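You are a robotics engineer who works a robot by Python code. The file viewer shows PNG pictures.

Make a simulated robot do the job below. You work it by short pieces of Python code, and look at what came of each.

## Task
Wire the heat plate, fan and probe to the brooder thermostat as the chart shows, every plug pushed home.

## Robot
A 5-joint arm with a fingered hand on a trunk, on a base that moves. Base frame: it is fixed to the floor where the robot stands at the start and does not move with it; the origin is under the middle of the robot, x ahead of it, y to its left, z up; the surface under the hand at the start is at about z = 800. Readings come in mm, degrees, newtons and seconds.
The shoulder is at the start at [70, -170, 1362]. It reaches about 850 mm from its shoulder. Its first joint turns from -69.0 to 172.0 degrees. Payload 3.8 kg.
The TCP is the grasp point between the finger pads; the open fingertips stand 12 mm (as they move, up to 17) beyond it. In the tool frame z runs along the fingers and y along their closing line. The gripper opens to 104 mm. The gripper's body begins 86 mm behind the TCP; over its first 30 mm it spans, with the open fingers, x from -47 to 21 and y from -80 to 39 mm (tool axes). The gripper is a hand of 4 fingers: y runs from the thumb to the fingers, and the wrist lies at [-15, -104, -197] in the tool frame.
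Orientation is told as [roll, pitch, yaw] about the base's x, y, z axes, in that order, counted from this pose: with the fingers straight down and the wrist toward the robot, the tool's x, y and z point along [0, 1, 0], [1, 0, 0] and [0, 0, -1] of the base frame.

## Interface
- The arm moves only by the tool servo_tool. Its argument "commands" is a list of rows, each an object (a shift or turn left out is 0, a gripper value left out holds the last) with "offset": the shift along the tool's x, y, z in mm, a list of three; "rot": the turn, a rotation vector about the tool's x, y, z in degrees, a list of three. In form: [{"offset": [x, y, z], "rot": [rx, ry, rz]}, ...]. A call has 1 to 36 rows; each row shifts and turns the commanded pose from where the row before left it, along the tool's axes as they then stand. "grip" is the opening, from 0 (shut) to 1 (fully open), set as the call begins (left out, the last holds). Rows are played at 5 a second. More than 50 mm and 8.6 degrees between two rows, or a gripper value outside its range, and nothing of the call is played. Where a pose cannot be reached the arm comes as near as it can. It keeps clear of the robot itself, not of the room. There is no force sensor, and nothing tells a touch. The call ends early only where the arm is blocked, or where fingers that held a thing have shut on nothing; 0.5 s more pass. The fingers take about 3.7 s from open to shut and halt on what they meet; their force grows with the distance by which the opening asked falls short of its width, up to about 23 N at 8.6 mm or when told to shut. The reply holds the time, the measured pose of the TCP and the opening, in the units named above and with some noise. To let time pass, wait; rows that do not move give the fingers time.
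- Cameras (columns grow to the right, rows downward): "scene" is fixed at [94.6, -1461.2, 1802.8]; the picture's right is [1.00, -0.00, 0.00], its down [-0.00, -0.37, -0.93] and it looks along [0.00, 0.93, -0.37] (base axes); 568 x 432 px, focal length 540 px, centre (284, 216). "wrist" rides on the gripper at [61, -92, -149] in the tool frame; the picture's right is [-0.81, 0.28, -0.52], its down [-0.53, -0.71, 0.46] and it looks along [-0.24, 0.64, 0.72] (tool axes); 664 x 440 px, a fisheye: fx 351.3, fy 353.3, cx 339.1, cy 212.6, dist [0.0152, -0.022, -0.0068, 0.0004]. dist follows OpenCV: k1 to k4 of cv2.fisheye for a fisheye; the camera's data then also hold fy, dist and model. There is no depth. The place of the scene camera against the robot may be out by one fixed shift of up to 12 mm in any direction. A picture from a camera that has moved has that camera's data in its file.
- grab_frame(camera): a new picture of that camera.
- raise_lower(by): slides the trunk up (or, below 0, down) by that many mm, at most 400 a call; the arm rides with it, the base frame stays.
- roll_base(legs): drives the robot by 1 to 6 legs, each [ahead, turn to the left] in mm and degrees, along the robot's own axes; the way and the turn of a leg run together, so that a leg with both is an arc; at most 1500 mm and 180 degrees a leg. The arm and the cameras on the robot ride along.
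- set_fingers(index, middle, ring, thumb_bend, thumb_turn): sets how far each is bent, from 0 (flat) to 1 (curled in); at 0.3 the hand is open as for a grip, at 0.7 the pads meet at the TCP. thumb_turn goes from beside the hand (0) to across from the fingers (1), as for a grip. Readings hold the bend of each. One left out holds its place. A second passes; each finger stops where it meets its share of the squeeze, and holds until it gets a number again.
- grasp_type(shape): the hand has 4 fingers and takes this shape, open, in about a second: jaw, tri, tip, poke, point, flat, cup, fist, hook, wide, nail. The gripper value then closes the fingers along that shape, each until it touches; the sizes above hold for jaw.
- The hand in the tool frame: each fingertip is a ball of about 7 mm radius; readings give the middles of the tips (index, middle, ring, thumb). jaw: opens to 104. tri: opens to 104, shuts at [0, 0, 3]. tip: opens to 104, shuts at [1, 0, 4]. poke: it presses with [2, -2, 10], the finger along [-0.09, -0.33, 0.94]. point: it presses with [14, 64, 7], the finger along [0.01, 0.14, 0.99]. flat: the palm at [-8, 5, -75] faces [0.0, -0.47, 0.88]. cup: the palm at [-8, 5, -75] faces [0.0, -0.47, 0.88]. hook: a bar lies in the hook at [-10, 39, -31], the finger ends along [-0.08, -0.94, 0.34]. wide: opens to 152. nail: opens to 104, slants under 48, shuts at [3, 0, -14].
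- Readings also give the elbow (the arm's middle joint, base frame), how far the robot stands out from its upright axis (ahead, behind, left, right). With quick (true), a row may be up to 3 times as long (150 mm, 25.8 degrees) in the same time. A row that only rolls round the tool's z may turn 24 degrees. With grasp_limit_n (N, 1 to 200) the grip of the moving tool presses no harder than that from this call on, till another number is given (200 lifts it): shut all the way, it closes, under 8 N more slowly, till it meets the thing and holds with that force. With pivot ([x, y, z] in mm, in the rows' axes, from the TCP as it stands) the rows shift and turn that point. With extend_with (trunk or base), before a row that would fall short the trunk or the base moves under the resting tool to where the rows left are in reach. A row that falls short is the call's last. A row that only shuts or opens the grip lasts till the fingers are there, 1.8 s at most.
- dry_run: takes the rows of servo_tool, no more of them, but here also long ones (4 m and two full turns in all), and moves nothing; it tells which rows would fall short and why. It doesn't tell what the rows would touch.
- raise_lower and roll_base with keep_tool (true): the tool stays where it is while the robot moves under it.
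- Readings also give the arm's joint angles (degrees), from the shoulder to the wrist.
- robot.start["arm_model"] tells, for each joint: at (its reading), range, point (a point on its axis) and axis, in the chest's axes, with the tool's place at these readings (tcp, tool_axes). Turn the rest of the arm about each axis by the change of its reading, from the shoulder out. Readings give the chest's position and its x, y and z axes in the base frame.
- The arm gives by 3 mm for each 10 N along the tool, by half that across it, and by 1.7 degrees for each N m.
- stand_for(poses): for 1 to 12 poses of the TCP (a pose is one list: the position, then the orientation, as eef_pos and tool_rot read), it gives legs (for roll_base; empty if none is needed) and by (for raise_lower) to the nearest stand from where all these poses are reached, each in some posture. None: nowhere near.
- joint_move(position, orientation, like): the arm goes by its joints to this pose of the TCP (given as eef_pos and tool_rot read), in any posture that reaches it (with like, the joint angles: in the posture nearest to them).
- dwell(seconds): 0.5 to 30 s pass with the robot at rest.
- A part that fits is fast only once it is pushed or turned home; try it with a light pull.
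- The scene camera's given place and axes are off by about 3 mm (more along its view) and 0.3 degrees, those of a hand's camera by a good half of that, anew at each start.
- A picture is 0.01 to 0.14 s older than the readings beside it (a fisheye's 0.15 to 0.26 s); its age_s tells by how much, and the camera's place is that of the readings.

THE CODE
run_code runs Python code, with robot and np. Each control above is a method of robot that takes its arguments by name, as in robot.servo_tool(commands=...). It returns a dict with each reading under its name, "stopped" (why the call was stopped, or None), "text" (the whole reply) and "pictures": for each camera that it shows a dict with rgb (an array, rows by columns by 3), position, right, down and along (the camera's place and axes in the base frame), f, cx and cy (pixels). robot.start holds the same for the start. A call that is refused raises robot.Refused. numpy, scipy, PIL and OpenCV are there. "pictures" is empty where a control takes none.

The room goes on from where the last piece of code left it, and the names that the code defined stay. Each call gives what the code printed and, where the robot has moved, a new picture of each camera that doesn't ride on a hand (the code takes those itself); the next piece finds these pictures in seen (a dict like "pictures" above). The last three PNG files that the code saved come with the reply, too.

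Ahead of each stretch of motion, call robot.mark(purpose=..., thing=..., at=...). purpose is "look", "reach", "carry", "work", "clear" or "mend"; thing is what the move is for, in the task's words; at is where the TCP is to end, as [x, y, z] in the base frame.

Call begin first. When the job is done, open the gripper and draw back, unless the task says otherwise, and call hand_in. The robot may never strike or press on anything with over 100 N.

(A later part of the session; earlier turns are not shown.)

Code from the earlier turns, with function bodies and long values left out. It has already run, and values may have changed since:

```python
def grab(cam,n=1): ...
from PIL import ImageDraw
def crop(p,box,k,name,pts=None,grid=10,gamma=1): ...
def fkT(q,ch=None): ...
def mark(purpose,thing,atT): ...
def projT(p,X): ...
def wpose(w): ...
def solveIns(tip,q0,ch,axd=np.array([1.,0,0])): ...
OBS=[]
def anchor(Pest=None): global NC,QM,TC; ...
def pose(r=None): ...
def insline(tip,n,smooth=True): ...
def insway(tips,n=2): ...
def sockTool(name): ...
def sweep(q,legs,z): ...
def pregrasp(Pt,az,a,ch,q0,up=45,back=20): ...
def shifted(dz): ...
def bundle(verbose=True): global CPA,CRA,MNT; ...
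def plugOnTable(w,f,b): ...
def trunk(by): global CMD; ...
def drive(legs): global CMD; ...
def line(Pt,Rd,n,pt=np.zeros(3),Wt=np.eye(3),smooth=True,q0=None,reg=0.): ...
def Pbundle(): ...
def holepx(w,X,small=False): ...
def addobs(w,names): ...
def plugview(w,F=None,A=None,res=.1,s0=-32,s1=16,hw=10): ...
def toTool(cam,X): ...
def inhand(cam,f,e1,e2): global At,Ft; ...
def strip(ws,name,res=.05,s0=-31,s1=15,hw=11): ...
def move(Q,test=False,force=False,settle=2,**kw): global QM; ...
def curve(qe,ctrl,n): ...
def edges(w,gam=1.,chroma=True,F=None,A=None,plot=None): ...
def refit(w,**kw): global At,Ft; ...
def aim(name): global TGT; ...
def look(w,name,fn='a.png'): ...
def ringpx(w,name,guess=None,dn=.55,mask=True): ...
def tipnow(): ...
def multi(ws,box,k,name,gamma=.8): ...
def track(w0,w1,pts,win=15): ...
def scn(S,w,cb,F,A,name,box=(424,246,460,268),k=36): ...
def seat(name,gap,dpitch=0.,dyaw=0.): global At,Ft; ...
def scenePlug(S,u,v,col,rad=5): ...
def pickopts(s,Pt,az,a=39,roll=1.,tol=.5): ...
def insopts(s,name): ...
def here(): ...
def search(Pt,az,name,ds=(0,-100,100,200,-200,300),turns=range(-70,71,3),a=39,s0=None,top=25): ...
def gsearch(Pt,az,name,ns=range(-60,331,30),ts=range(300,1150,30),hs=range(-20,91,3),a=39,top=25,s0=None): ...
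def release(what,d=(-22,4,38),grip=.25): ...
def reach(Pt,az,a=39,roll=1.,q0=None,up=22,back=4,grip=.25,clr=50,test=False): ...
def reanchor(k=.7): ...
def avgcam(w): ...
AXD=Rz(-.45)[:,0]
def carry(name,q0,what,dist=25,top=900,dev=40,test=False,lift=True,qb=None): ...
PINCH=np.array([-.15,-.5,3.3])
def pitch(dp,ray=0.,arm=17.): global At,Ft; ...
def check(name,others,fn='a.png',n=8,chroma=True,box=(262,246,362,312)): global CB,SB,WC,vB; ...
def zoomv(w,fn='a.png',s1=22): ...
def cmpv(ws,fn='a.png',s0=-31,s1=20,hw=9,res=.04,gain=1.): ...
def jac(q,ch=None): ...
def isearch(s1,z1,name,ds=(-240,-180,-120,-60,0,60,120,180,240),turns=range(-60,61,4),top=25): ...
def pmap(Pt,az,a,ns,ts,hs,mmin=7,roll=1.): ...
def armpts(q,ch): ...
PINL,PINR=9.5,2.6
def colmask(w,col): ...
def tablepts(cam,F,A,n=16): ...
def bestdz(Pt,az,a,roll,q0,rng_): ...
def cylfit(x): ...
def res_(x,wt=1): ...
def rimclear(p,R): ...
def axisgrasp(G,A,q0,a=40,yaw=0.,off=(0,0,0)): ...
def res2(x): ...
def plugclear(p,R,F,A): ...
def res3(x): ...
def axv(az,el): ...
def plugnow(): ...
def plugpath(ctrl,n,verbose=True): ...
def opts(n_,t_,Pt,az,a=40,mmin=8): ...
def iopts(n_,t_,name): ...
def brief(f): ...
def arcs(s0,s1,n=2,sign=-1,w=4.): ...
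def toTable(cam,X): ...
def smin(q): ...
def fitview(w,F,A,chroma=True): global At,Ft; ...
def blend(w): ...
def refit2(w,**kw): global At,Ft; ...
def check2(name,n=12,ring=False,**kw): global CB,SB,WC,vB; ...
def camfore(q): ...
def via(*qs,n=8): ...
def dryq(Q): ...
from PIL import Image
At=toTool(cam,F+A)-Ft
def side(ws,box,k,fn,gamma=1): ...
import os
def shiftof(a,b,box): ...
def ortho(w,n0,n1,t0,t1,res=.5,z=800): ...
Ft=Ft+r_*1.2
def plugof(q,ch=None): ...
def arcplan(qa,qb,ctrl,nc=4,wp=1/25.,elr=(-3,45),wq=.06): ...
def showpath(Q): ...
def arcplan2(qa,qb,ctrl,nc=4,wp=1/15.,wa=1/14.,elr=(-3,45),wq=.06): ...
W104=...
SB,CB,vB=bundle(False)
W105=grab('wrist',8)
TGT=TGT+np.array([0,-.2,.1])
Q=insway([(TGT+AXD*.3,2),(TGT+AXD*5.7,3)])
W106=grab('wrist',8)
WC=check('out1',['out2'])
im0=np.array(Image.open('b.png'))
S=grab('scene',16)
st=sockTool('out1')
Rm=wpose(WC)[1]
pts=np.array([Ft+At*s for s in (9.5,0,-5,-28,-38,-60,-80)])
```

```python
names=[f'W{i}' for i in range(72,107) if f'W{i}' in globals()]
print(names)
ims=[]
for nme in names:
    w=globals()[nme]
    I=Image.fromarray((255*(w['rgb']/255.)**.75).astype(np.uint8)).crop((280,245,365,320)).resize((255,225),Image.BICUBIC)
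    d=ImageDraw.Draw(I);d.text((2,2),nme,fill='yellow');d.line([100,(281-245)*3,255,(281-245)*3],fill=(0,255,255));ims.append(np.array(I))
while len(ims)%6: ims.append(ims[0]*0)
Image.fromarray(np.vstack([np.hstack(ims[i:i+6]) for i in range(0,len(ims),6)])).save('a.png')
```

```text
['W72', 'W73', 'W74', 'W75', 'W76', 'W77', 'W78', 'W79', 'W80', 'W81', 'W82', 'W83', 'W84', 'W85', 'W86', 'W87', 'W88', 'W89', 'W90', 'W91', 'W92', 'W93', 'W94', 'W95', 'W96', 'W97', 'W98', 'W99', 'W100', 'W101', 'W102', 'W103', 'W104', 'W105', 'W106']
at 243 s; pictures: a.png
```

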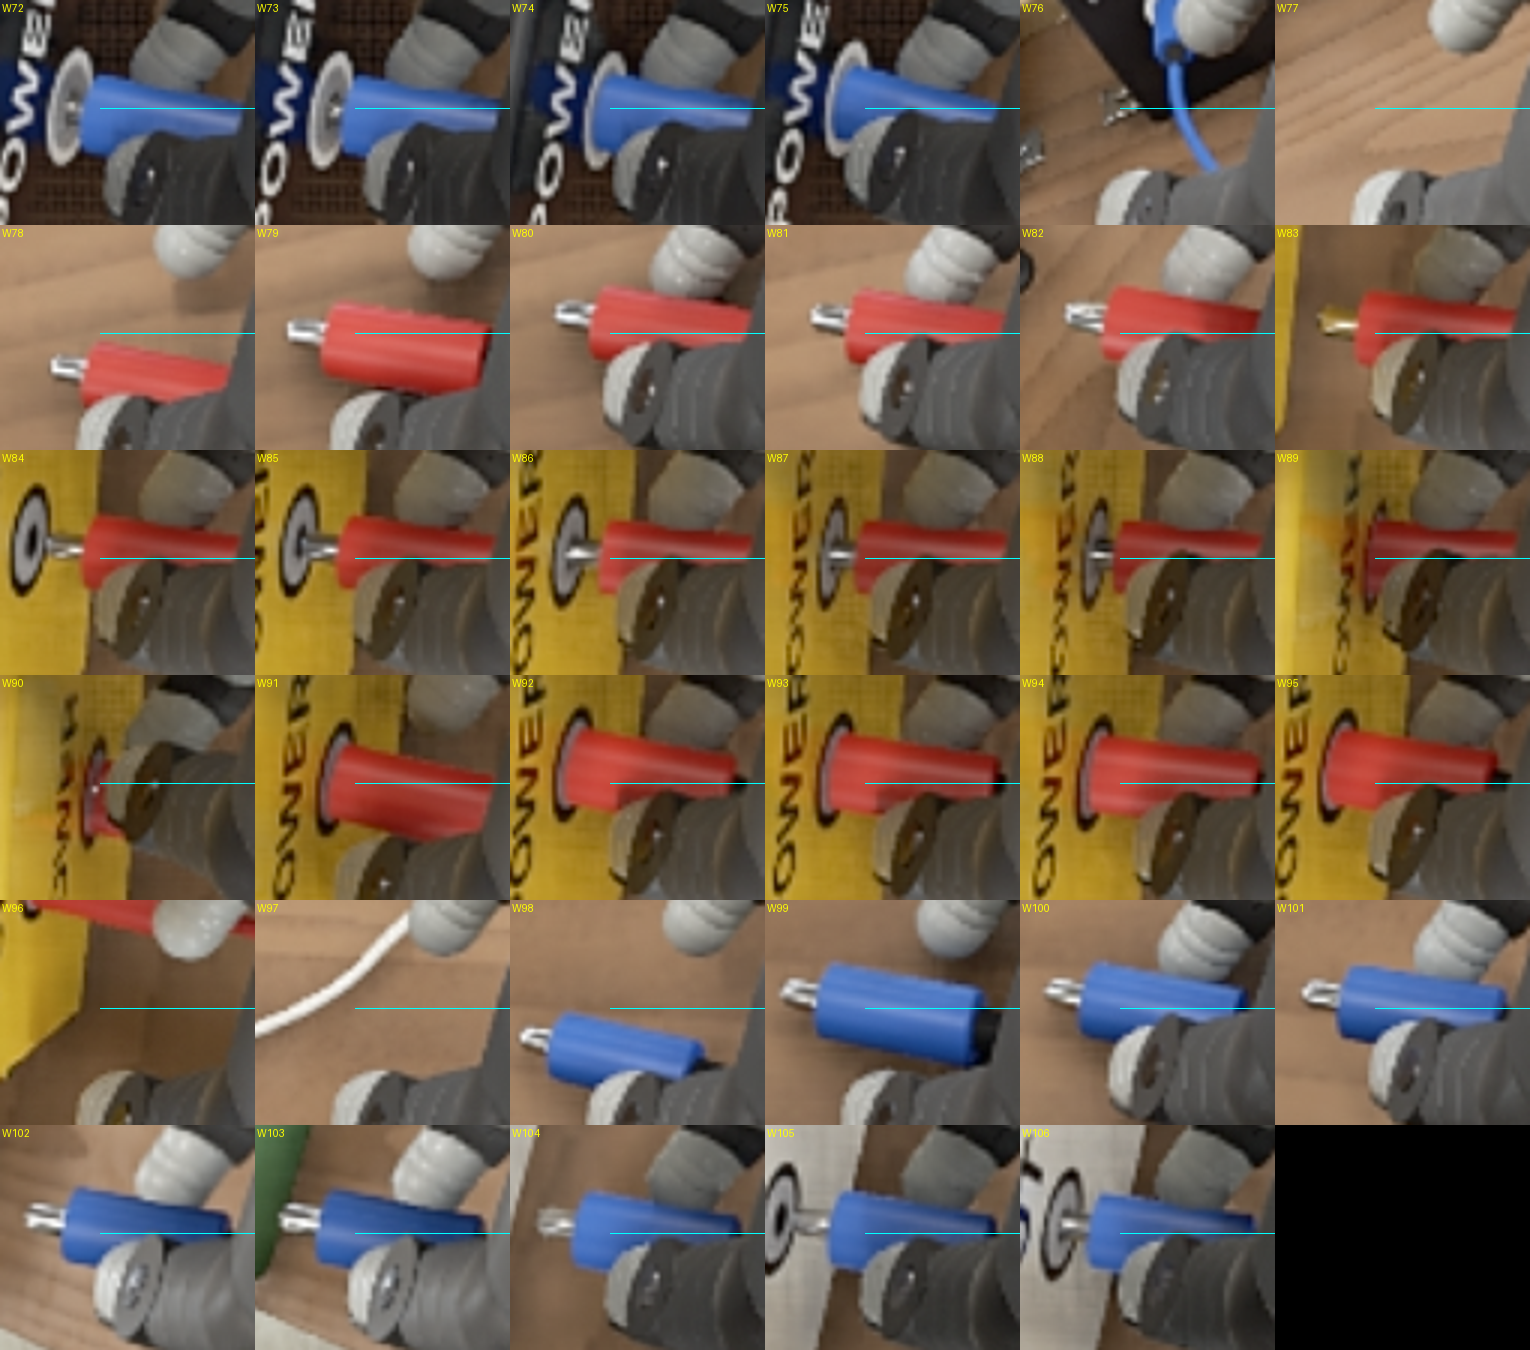

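```python
Ft0,At0=Ft.copy(),At.copy()
seat('out1',6.3,4.5,1.0)
print(Ft,At,Ft+At*((PINCH-Ft)@At))
T0=TGT.copy();aim('out1');print(TGT,T0,tipnow())
TGT=np.r_[T0[0],(TGT[1]+T0[1])/2+.2,T0[2]]
Q=insline(TGT+AXD*10,5)
print([fkT(q,TC)[0].round(1).tolist() for q in [QM]+Q])
move(Q,grip=0,grasp_limit_n=16)
W107=grab('wrist',8);edges(W107)
WC=check('out1',['out2'])
cmpv([W106,WC],'c.png')
```

```text
[10.83 -1.17 16.13] [ 0.83 -0.08  0.56] [-2.63  0.08  7.07]
socket minus tip [-3.19 -0.06 -0.23] axis [-0.15  1.49  4.06]
[860.61 453.23 845.07] [858.69 452.52 844.93] [863.8  453.28 845.31]
[[835.9, 450.1, 850.0], [836.7, 450.1, 850.3], [837.8, 450.2, 850.7], [839.1, 450.3, 851.1], [840.3, 450.3, 851.4], [841.1, 450.3, 851.7]]
  offset model [ 0.14  0.16 -0.08 -0.01  0.   -0.01] rest [ 0. -0.  0. -0. -0.  0.]
t 244.1 stop None tcpT [834.88 449.06 850.55] (read [1.12 0.77 0.85] ) w 7.2 q [ 42.3  22.4  41.  -60.7 109.1] chestT [ 100.51  785.33 1303.3 ] trunk 187.0 hT 8.85
  tilt [0.09 0.  ] tips [1.9, 11.5, 4.6] [-0.2, -9.8, 3.2] []
  minus want: cam [-6.25 -1.27 -1.14] eef [-5.13 -0.5  -0.28] fk [-3.14 -0.55 -2.57] rot [-0.02  0.46 -0.2 ] dq [-0.38  0.04  0.35 -0.5   0.05]
vc 0.18 r 6.95 rear top-front top -0.97 | s0 -1.45 slope -2.5 angle 17.4 model 12.5 apex -0.87 rms 0.07
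vc 0.19 r 6.95 rear top-front top -0.99 | s0 -1.39 slope -2.6 angle 17.0 model 12.5 apex -0.87 rms 0.07
{'out2': [319.1, 179.7]}
cost 123.9 z 844.78 slope deg 0.34 mount [-0.95 -0.19  0.47 -0.2  -0.02 -0.08] last cam shift [ 0.8  -0.43  0.75] [0.21 0.19 0.37]
socket minus tip [-6.1   1.11  0.46] along b 1.0
at 244 s; pictures: scene, a.png, c.png
```

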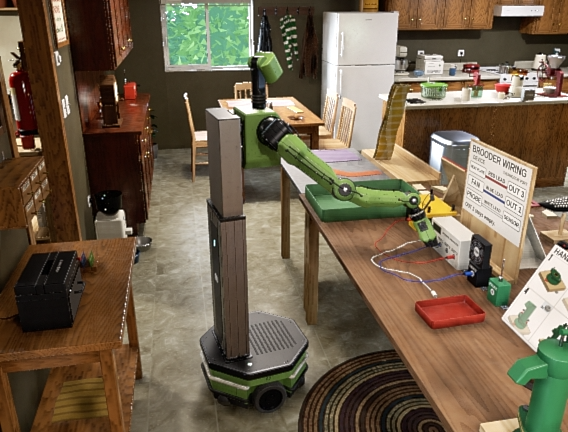

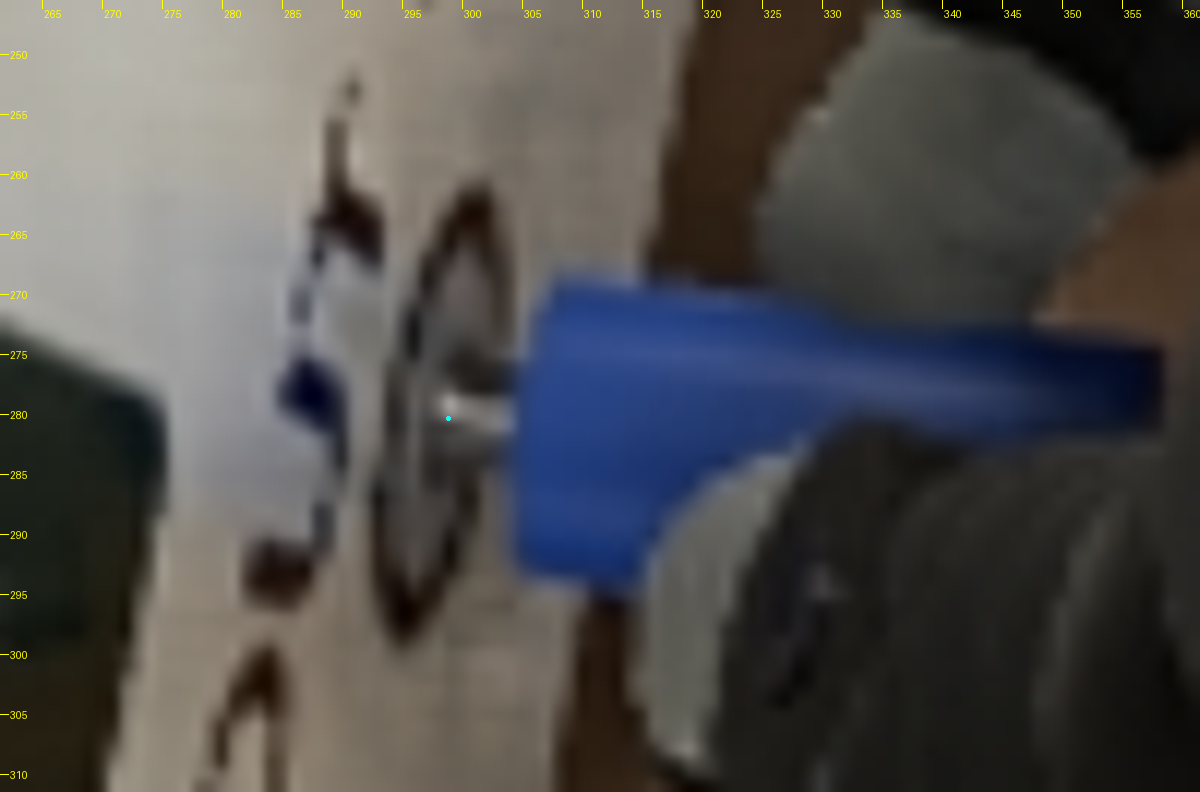

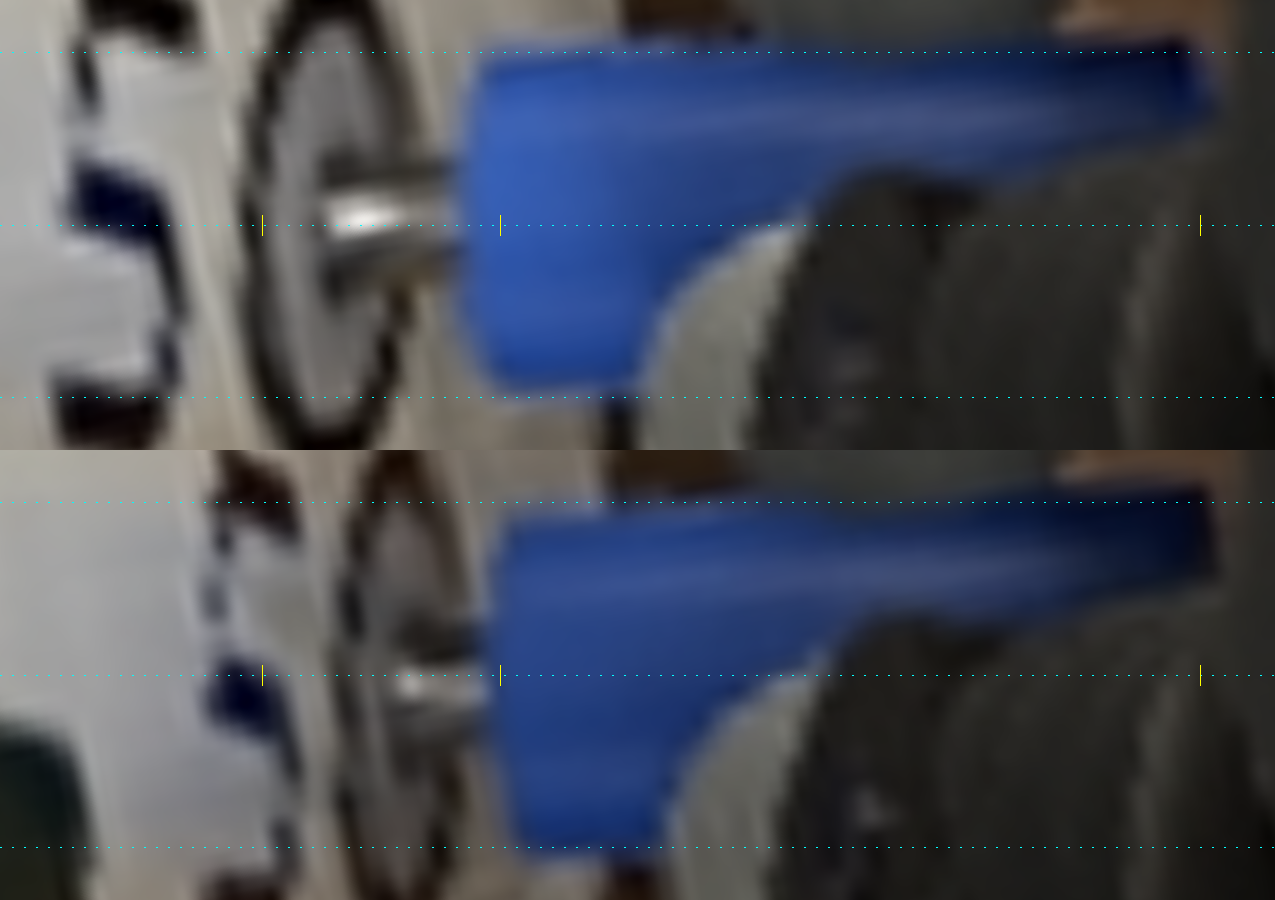

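```python
TGT=TGT+np.array([0,1.2,0.1])
Q=insway([(TGT+AXD*11.2,2),(TGT+AXD*16.5,3)])
move(Q,grip=0,grasp_limit_n=19)
W108=grab('wrist',8);edges(W108)
WC=check('out1',['out2'])
cmpv([W107,WC],'c.png',gain=1.4)
```

```text
offset model [ 0.11  0.08 -0.05 -0.01  0.   -0.  ] rest [ 0. -0.  0. -0. -0.  0.]
t 245.6 stop None tcpT [840.99 450.17 851.52] (read [ 0.64 -0.25  0.28] ) w 7.3 q [ 44.7  22.2  36.4 -58.4 108.6] chestT [ 100.43  784.94 1302.8 ] trunk 187.0 hT 8.86
  tilt [ 0.14 -0.03] tips [0.4, 11.5, 4.1] [-0.2, -9.8, 3.2] []
  minus want: cam [-6.64 -1.23 -0.23] eef [-6.   -1.48  0.05] fk [-3.87 -1.75 -4.09] rot [-0.23  0.43 -0.14] dq [-0.48  0.1   0.18 -0.25  0.08]
vc -0.27 r 7.00 rear top-front top -0.07 | s0 -0.81 slope -0.5 angle 11.7 model 12.5 apex -0.91 rms 0.06
vc -0.28 r 7.00 rear top-front top -0.09 | s0 -0.78 slope -0.7 angle 11.3 model 12.5 apex -0.92 rms 0.06
{'out2': [328.1, 177.7]}
cost 1010.5 z 844.45 slope deg 0.33 mount [-0.98  0.51 -0.15 -0.16  0.02 -0.09] last cam shift [-2.85  8.02 12.09] [0.21 0.2  0.39]
socket minus tip [ -8.79  -8.31 -12.23] along b -7.36
at 246 s; pictures: scene, a.png, c.png
```

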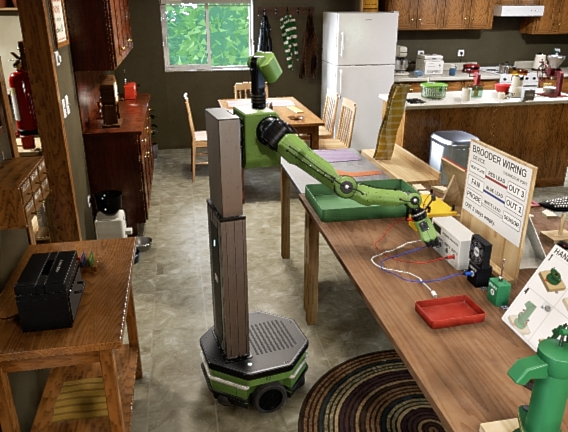

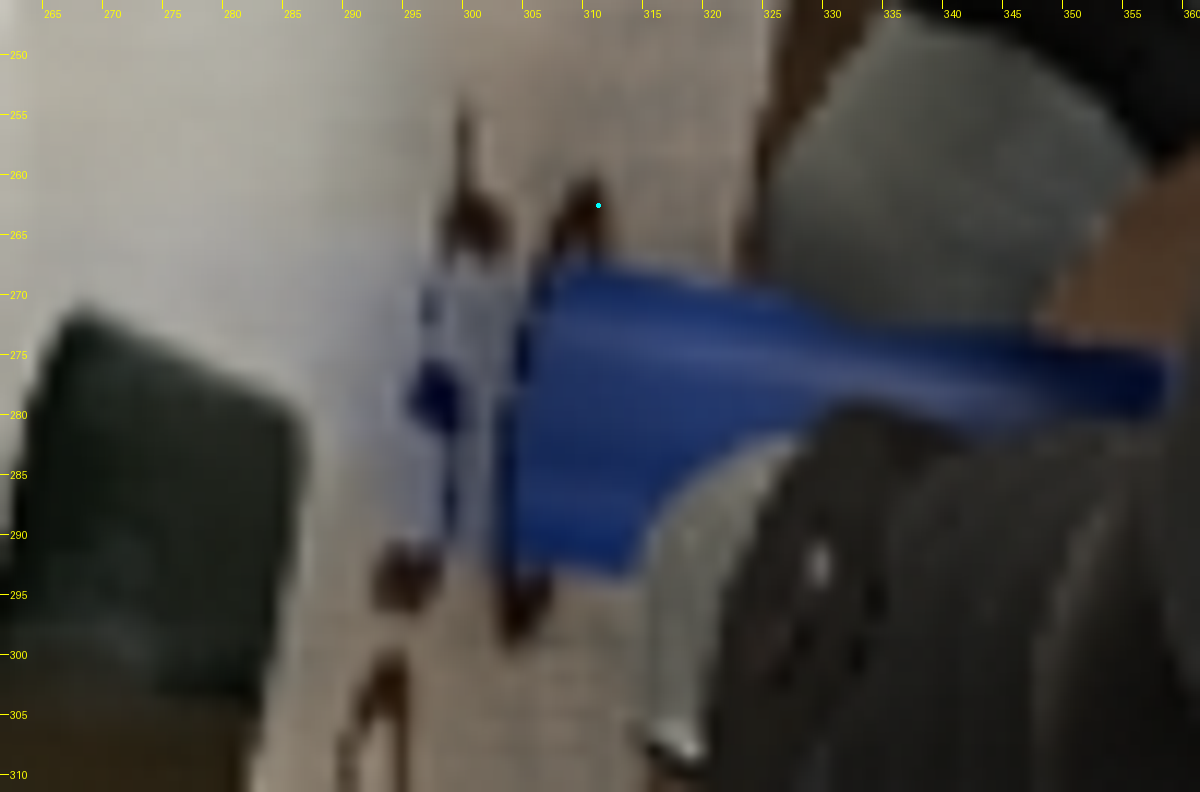

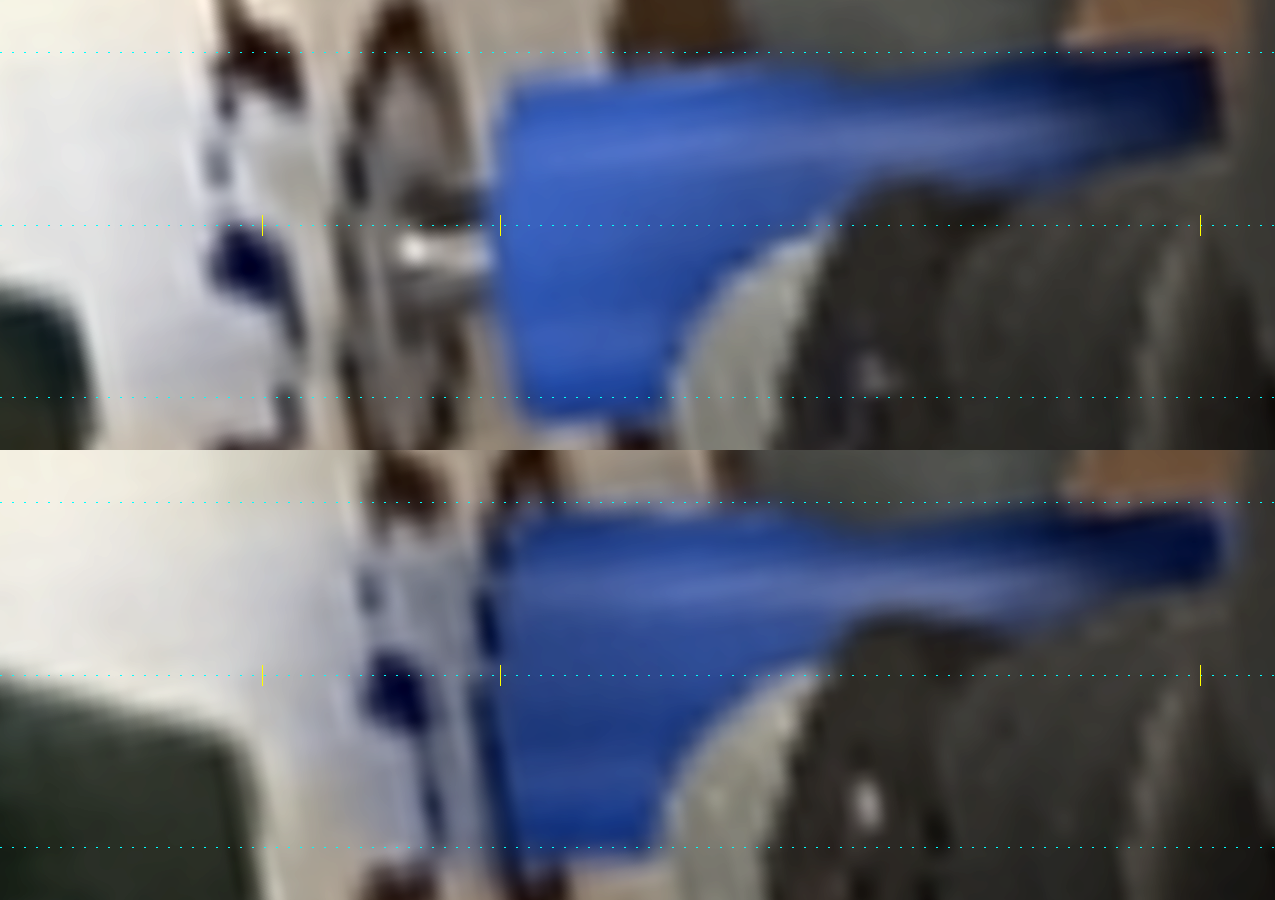

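```python
OBS.pop();SB,CB,vB=bundle(False)
TGT=TGT+np.array([0,-.9,-.8])
mark('work','light pull on blue plug in OUT 1',TGT-AXD*20)
Q=insway([(TGT+AXD*9.5,3),(TGT+AXD*6.3,2)])
move(Q,grip=0,grasp_limit_n=16)
W109=grab('wrist',8);edges(W109)
cmpv([W108,W109],'c.png',gain=1.4)
```

```text
cost 123.9 z 844.78 slope deg 0.34 mount [-0.95 -0.19  0.47 -0.2  -0.02 -0.08] last cam shift [ 0.8  -0.43  0.75] [0.21 0.19 0.37]
  offset model [ 0.08  0.05 -0.03 -0.    0.   -0.  ] rest [ 0. -0.  0. -0. -0.  0.]
t 247.1 stop None tcpT [838.53 449.03 854.28] (read [0.16 0.46 0.32] ) w 3.7 q [ 41.5  22.5  42.7 -60.7 109.7] chestT [ 101.86  784.44 1302.4 ] trunk 187.0 hT 8.87
  tilt [0.01 0.03] tips [1.7, 6.5, 2.6] [2.5, -5.7, 2.0] []
  minus want: cam [ 1.1  -1.66  3.28] eef [ 1.26 -1.19  3.6 ] fk [ 1.87 -0.92  1.56] rot [ 0.04 -0.6  -0.32] dq [ 0.11  0.06 -0.13  0.45  0.3 ]
vc 0.50 r 5.55 rear top-front top -2.91 | s0 0.01 slope 5.3 angle 0.4 model 12.5 apex -1.44 rms 0.10
at 247 s; pictures: scene, c.png
```

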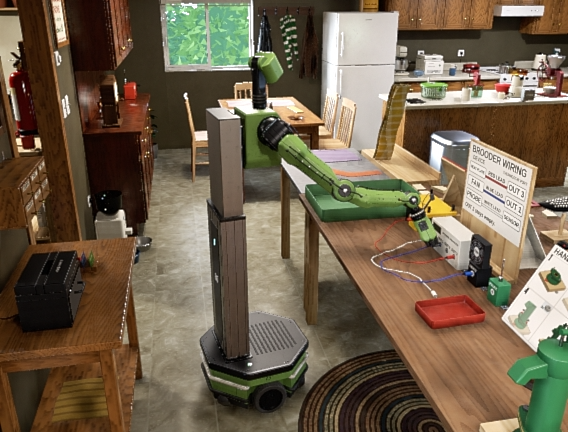

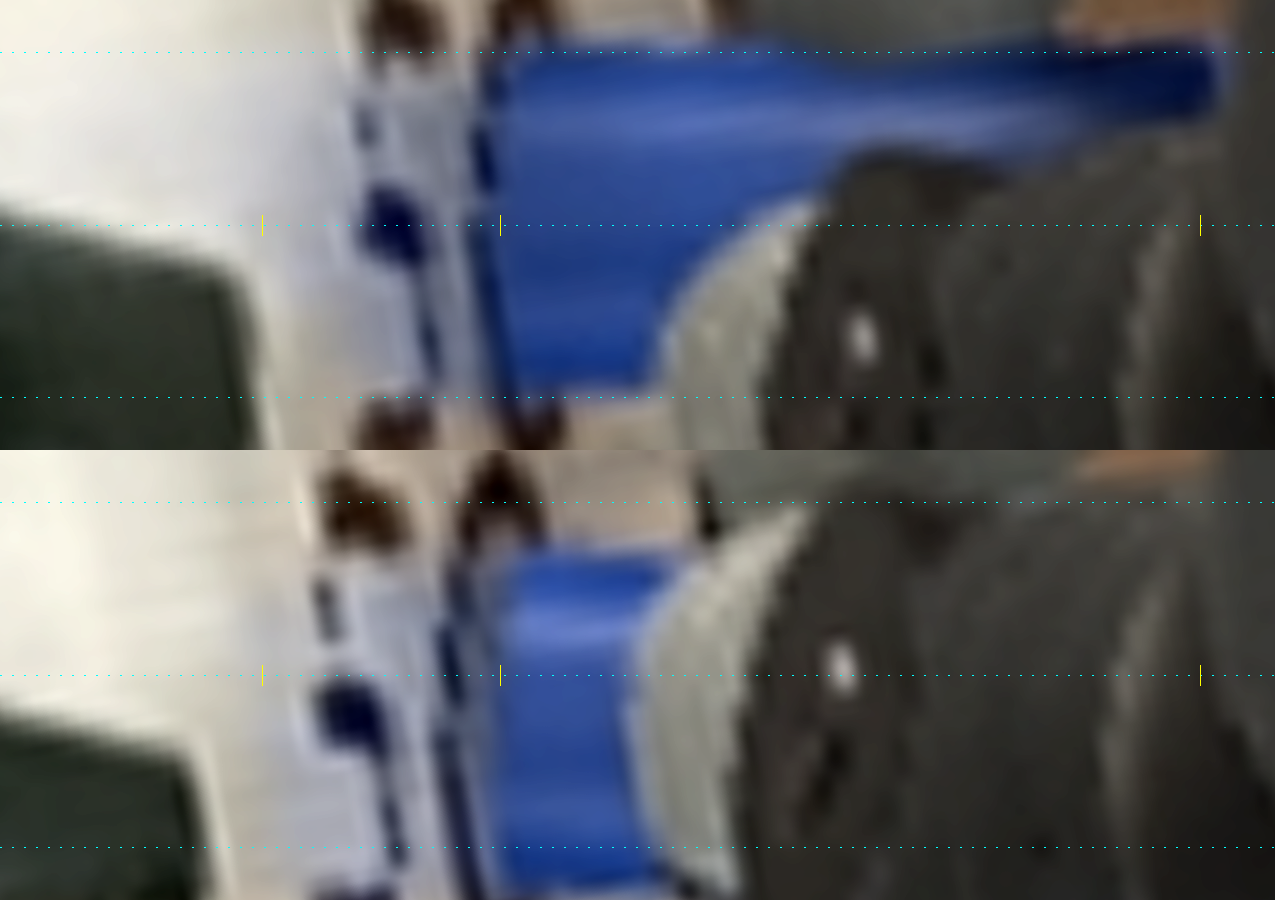

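```python
crop(W109,(262,246,362,312),12,'a.png',grid=5,gamma=.7)
print(TGT,SB['out1'],pose()[0],wpose(W109)[0])
AtG=np.array([np.cos(np.radians(40)),0,np.sin(np.radians(40))]);FtG=PINCH+[0,-.7,0]+18.5*AtG
Fs,As=Ft.copy(),At.copy();Ft,At=FtG,AtG
T1=np.array([858.5,452.7,844.8])
q,ro,cs=solveIns(T1+AXD*9.0,QM,TC,AXD);print(q,ro,fkT(q,TC)[0])
Ft,At=Fs,As
```

```text
[858.69 453.37 844.23] [857.09 452.31 844.78] [837.43 450.69 851.  ] [838.53 449.03 854.28]
[ 34.96  22.87  49.64 -54.48 112.07] 23.506007367548644 [837.48 450.72 846.73]
at 247 s; pictures: a.png
```

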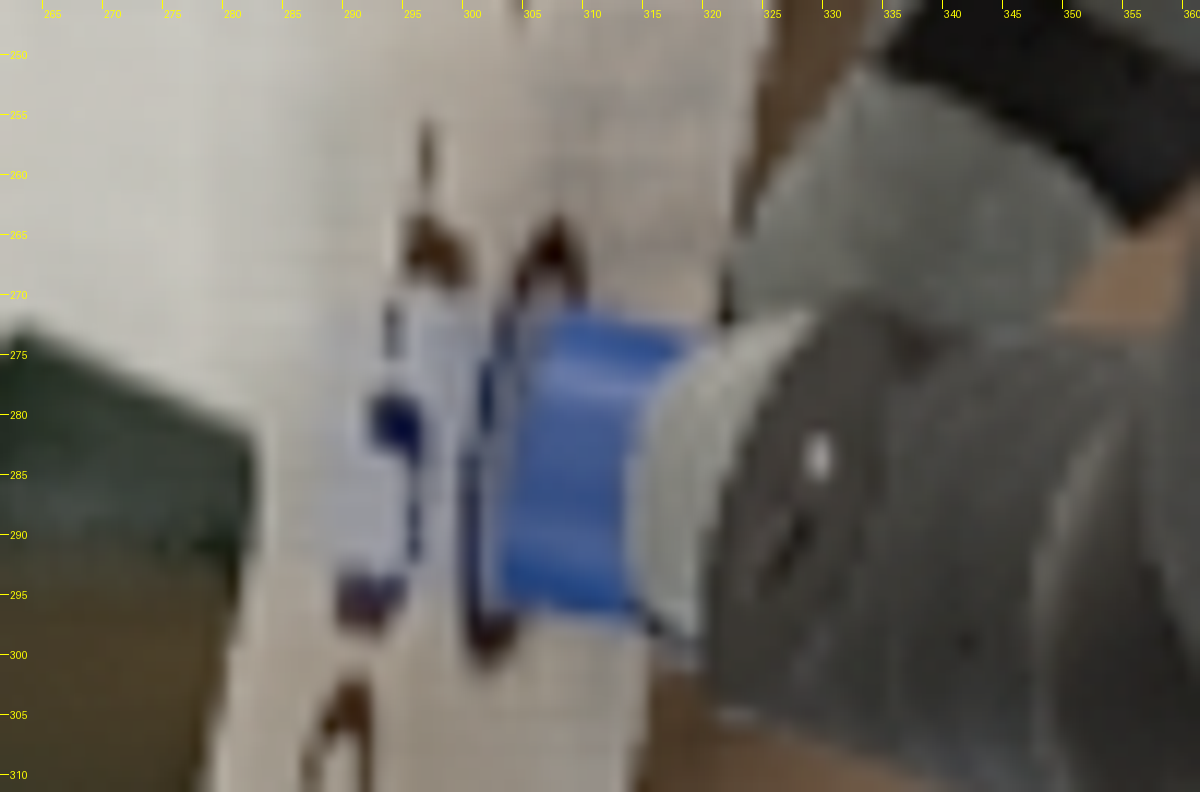

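```python
At=np.array([np.cos(np.radians(36)),-.03,np.sin(np.radians(36))]);At/=np.linalg.norm(At);Ft=PINCH+[0,-.7,0]+18.5*At
TGT=T1.copy()
mark('mend','blue plug in OUT 1',TGT-AXD*20)
Q=[QM,QM]+insline(TGT+AXD*9.2,3)
move(Q,grip=.22,settle=1)
W110=grab('wrist',8);edges(W110)
cmpv([W109,W110],'c.png',gain=1.4)
crop(W110,(262,236,372,322),11,'a.png',grid=5,gamma=.7)
addobs(W110,['out2']);SB,CB,vB=bundle(False);print(wpose(W110)[1]@(sockTool('out1')-Ft))
```

```text
offset model [ 0.12  0.1  -0.05 -0.01  0.   -0.  ] rest [ 0. -0.  0. -0. -0.  0.]
t 249.1 stop None tcpT [836.73 449.28 846.62] (read [ 0.94 -0.8  -0.82] ) w 21.7 q [ 38.8  22.6  44.9 -57.5 109.7] chestT [ 102.12  784.7  1302.5 ] trunk 187.0 hT 8.86
  tilt [-0.    0.01] tips [-0.4, 18.4, 3.9] [-0.2, -19.8, 2.0] []
  minus want: cam [-1.1  -1.43 -0.25] eef [-0.16 -2.23 -1.07] fk [ 0.17 -1.05 -1.  ] rot [ 0.29  0.11 -0.39] dq [ 0.19  0.02 -0.56  0.3   0.26]
vc 1.57 r 6.88 rear top-front top 0.63 | s0 0.10 slope 2.3 angle 12.1 model 16.5 apex -0.42 rms 0.08
{'out2': [322.8, 177.2]}
cost 124.1 z 844.79 slope deg 0.34 mount [-0.95 -0.2   0.46 -0.2  -0.02 -0.08] last cam shift [-0.08 -0.4   0.06] [0.26 0.26 0.48]
[0.06 1.57 0.21]
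at 249 s; pictures: scene, c.png, a.png
```

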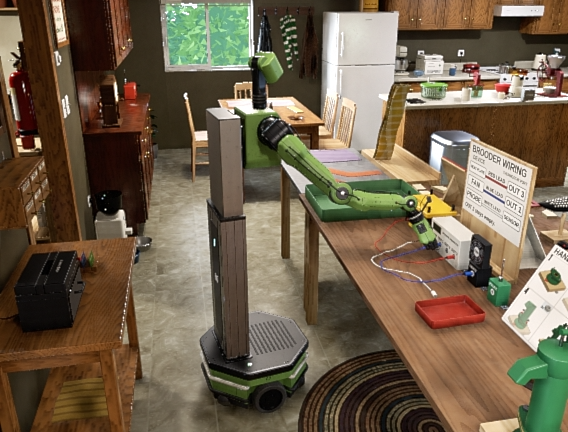

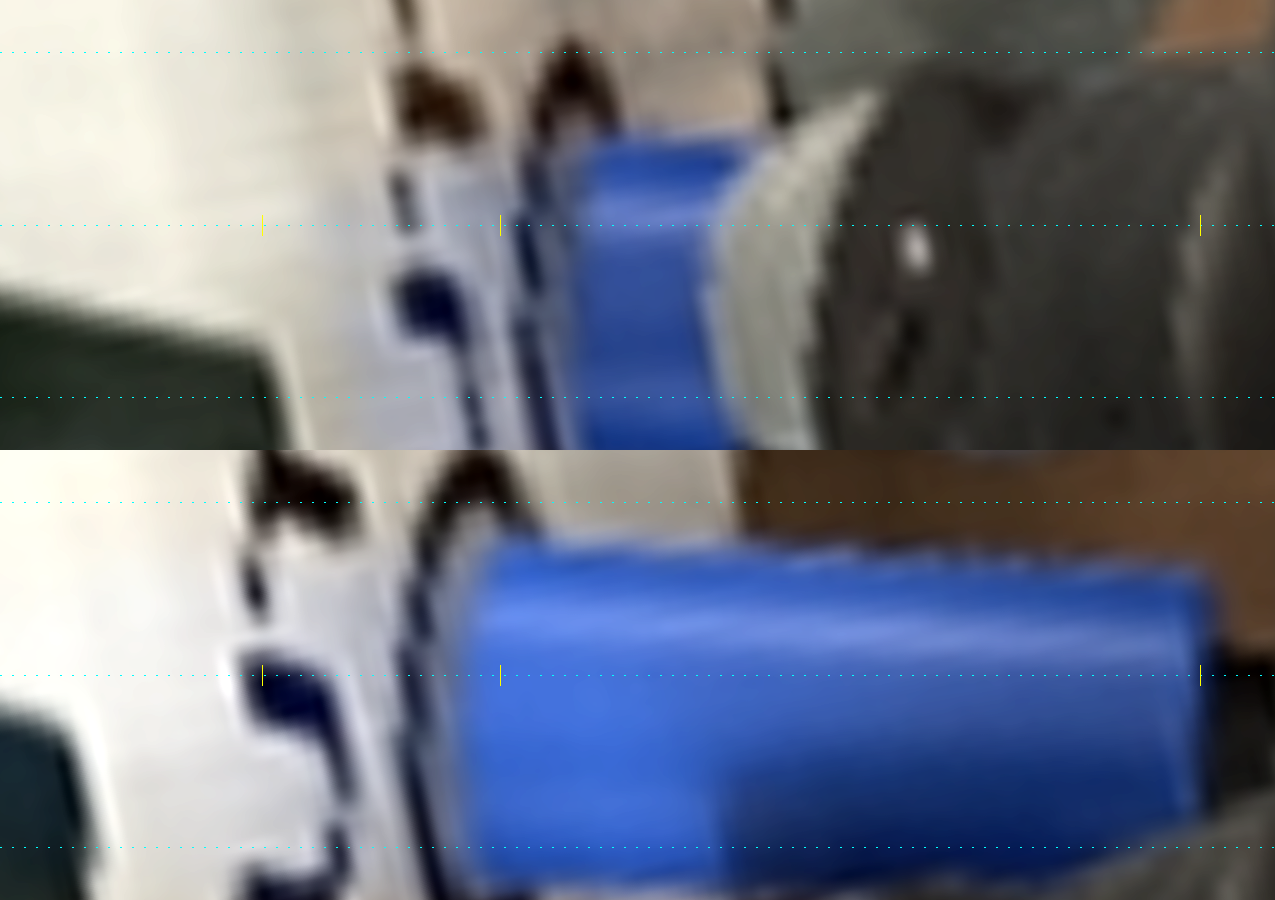

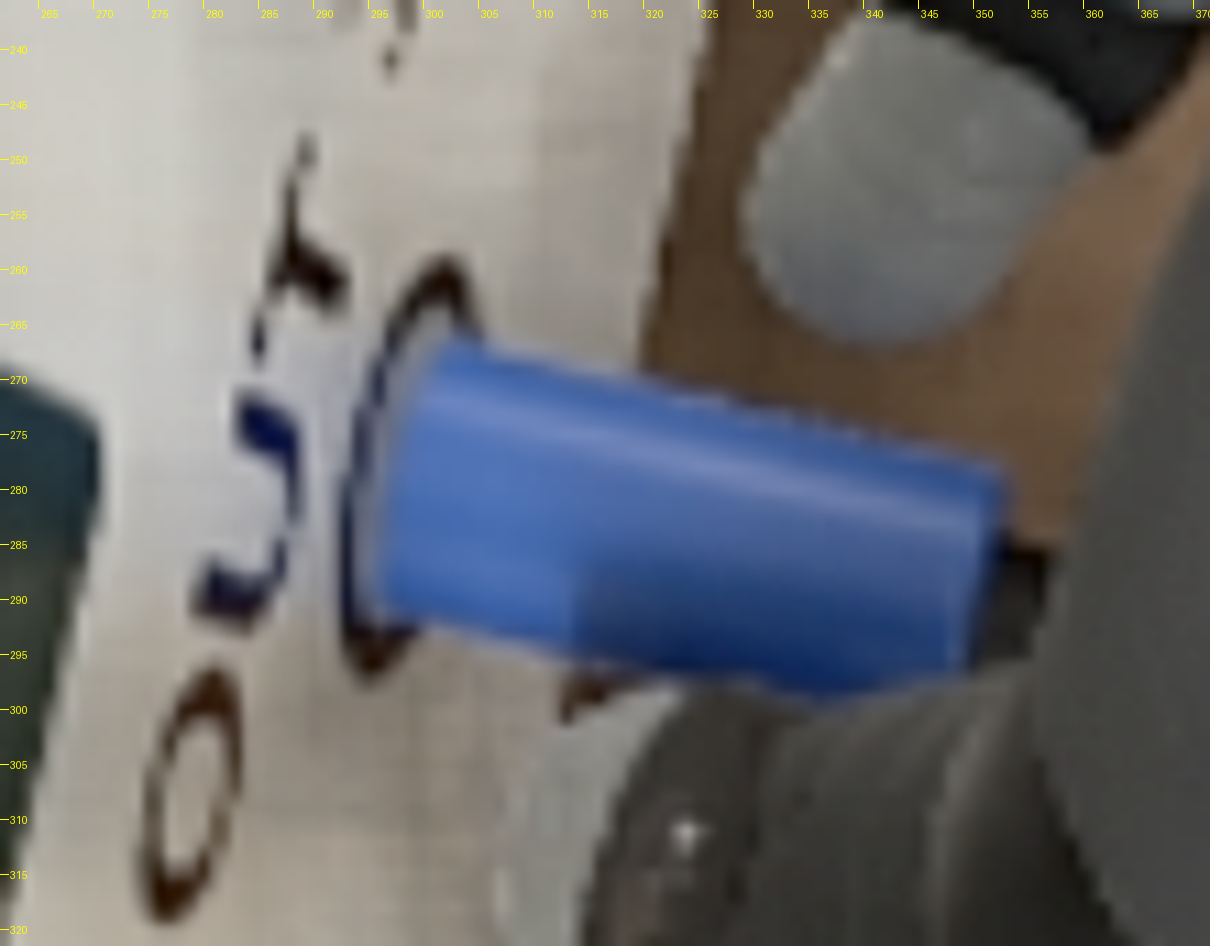

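```python
TGT=TGT+np.array([0,1.5,0])
Q=insway([(TGT+AXD*9.2,1)])*4+insway([(TGT+AXD*9.2,1),(TGT+AXD*15,3)])[1:]
move(Q,grip=0,grasp_limit_n=17,settle=1)
W111=grab('wrist',8);edges(W111)
addobs(W111,['out2']);SB,CB,vB=bundle(False);print(wpose(W111)[1]@(sockTool('out1')-Ft))
cmpv([W110,W111],'c.png',gain=1.4)
```

```text
offset model [ 0.13  0.14 -0.07 -0.01  0.   -0.01] rest [ 0. -0.  0. -0. -0.  0.]
t 251.1 stop None tcpT [839.06 448.57 846.67] (read [0.51 1.77 1.13] ) w 9.7 q [ 40.   22.4  42.7 -56.7 109.2] chestT [ 102.35  783.83 1301.9 ] trunk 187.0 hT 8.85
  tilt [0.08 0.  ] tips [2.9, 10.6, 4.1] [-2.1, -10.9, 1.6] []
  minus want: cam [-4.57 -3.58 -0.18] eef [-4.05 -1.81  0.95] fk [-3.02 -1.6  -2.47] rot [-0.12  0.13 -0.24] dq [-0.49  0.12  0.42 -0.3   0.17]
vc 0.41 r 6.96 rear top-front top -0.75 | s0 -0.97 slope 1.7 angle 14.0 model 16.5 apex -1.27 rms 0.25
{'out2': [326.0, 176.8]}
cost 124.7 z 844.77 slope deg 0.34 mount [-0.94 -0.19  0.49 -0.2  -0.02 -0.08] last cam shift [-0.59  0.61 -0.17] [0.26 0.26 0.48]
[-1.74  1.19  0.36]
at 251 s; pictures: scene, c.png
```

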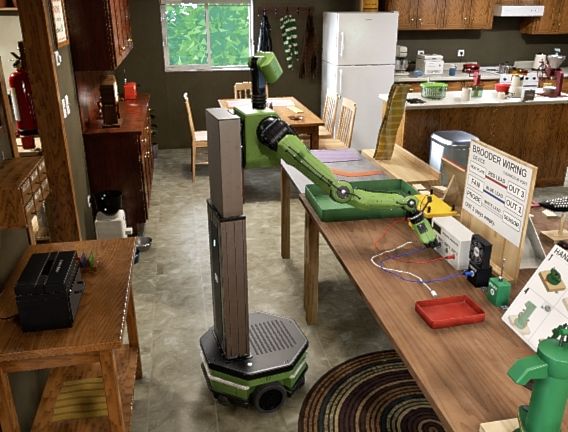

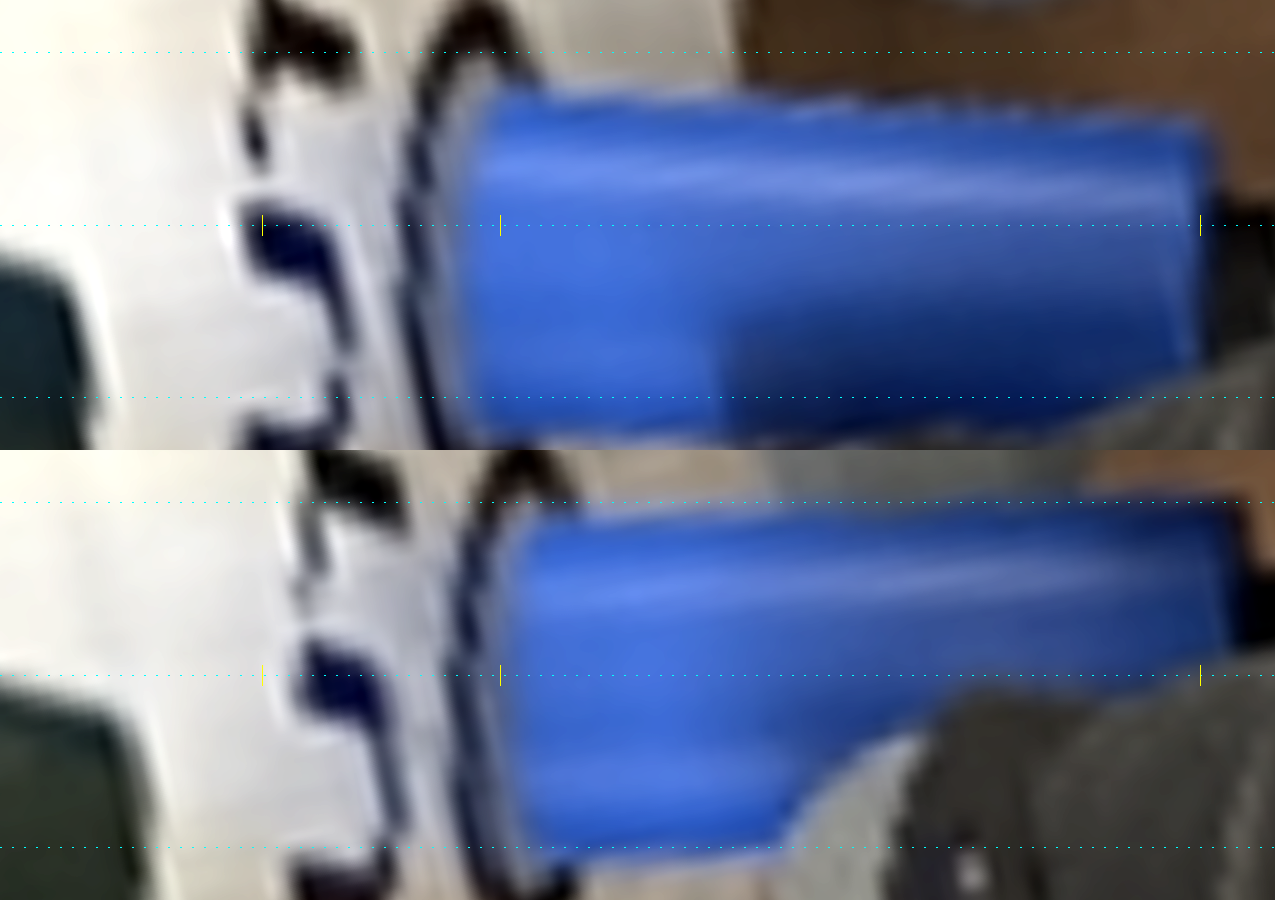

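```python
mark('work','light pull on blue plug in OUT 1',TGT-AXD*23)
Q=insway([(TGT+AXD*6.0,4)])
move(Q,settle=1)
W112=grab('wrist',8);edges(W112)
addobs(W112,['out2']);SB,CB,vB=bundle(False);print(wpose(W112)[1]@(sockTool('out1')-Ft))
cmpv([W111,W112],'c.png',gain=1.4)
Image.fromarray(W112['rgb']).resize((1328,880),Image.LANCZOS).save('b.png')
```

```text
offset model [ 0.12  0.12 -0.06 -0.01  0.   -0.01] rest [ 0. -0.  0. -0. -0.  0.]
t 252.8 stop None tcpT [833.67 450.29 848.39] (read [-0.06 -0.18 -1.99] ) w 9.1 q [ 37.5  22.6  47.1 -58.5 109.9] chestT [ 103.94  783.62 1302.7 ] trunk 187.0 hT 8.84
  tilt [-0.    0.03] tips [9.1, 10.1, 3.2] [4.3, -11.2, 2.8] []
  minus want: cam [-0.96 -1.95  1.51] eef [-1.02 -2.13 -0.47] fk [-0.75 -0.74 -1.76] rot [ 0.04 -0.16 -0.19] dq [-0.05  0.02 -0.27  0.22  0.11]
vc -0.08 r 6.87 rear top-front top 1.00 | s0 2.70 slope 2.8 angle 10.1 model 16.5 apex 1.95 rms 0.20
{'out2': [318.3, 175.8]}
cost 131.0 z 844.73 slope deg 0.34 mount [-0.93 -0.21  0.54 -0.2  -0.02 -0.08] last cam shift [-2.7   0.1  -0.35] [0.27 0.26 0.47]
[ 4.1  -0.4  -2.48]
at 253 s; pictures: scene, c.png, b.png
```

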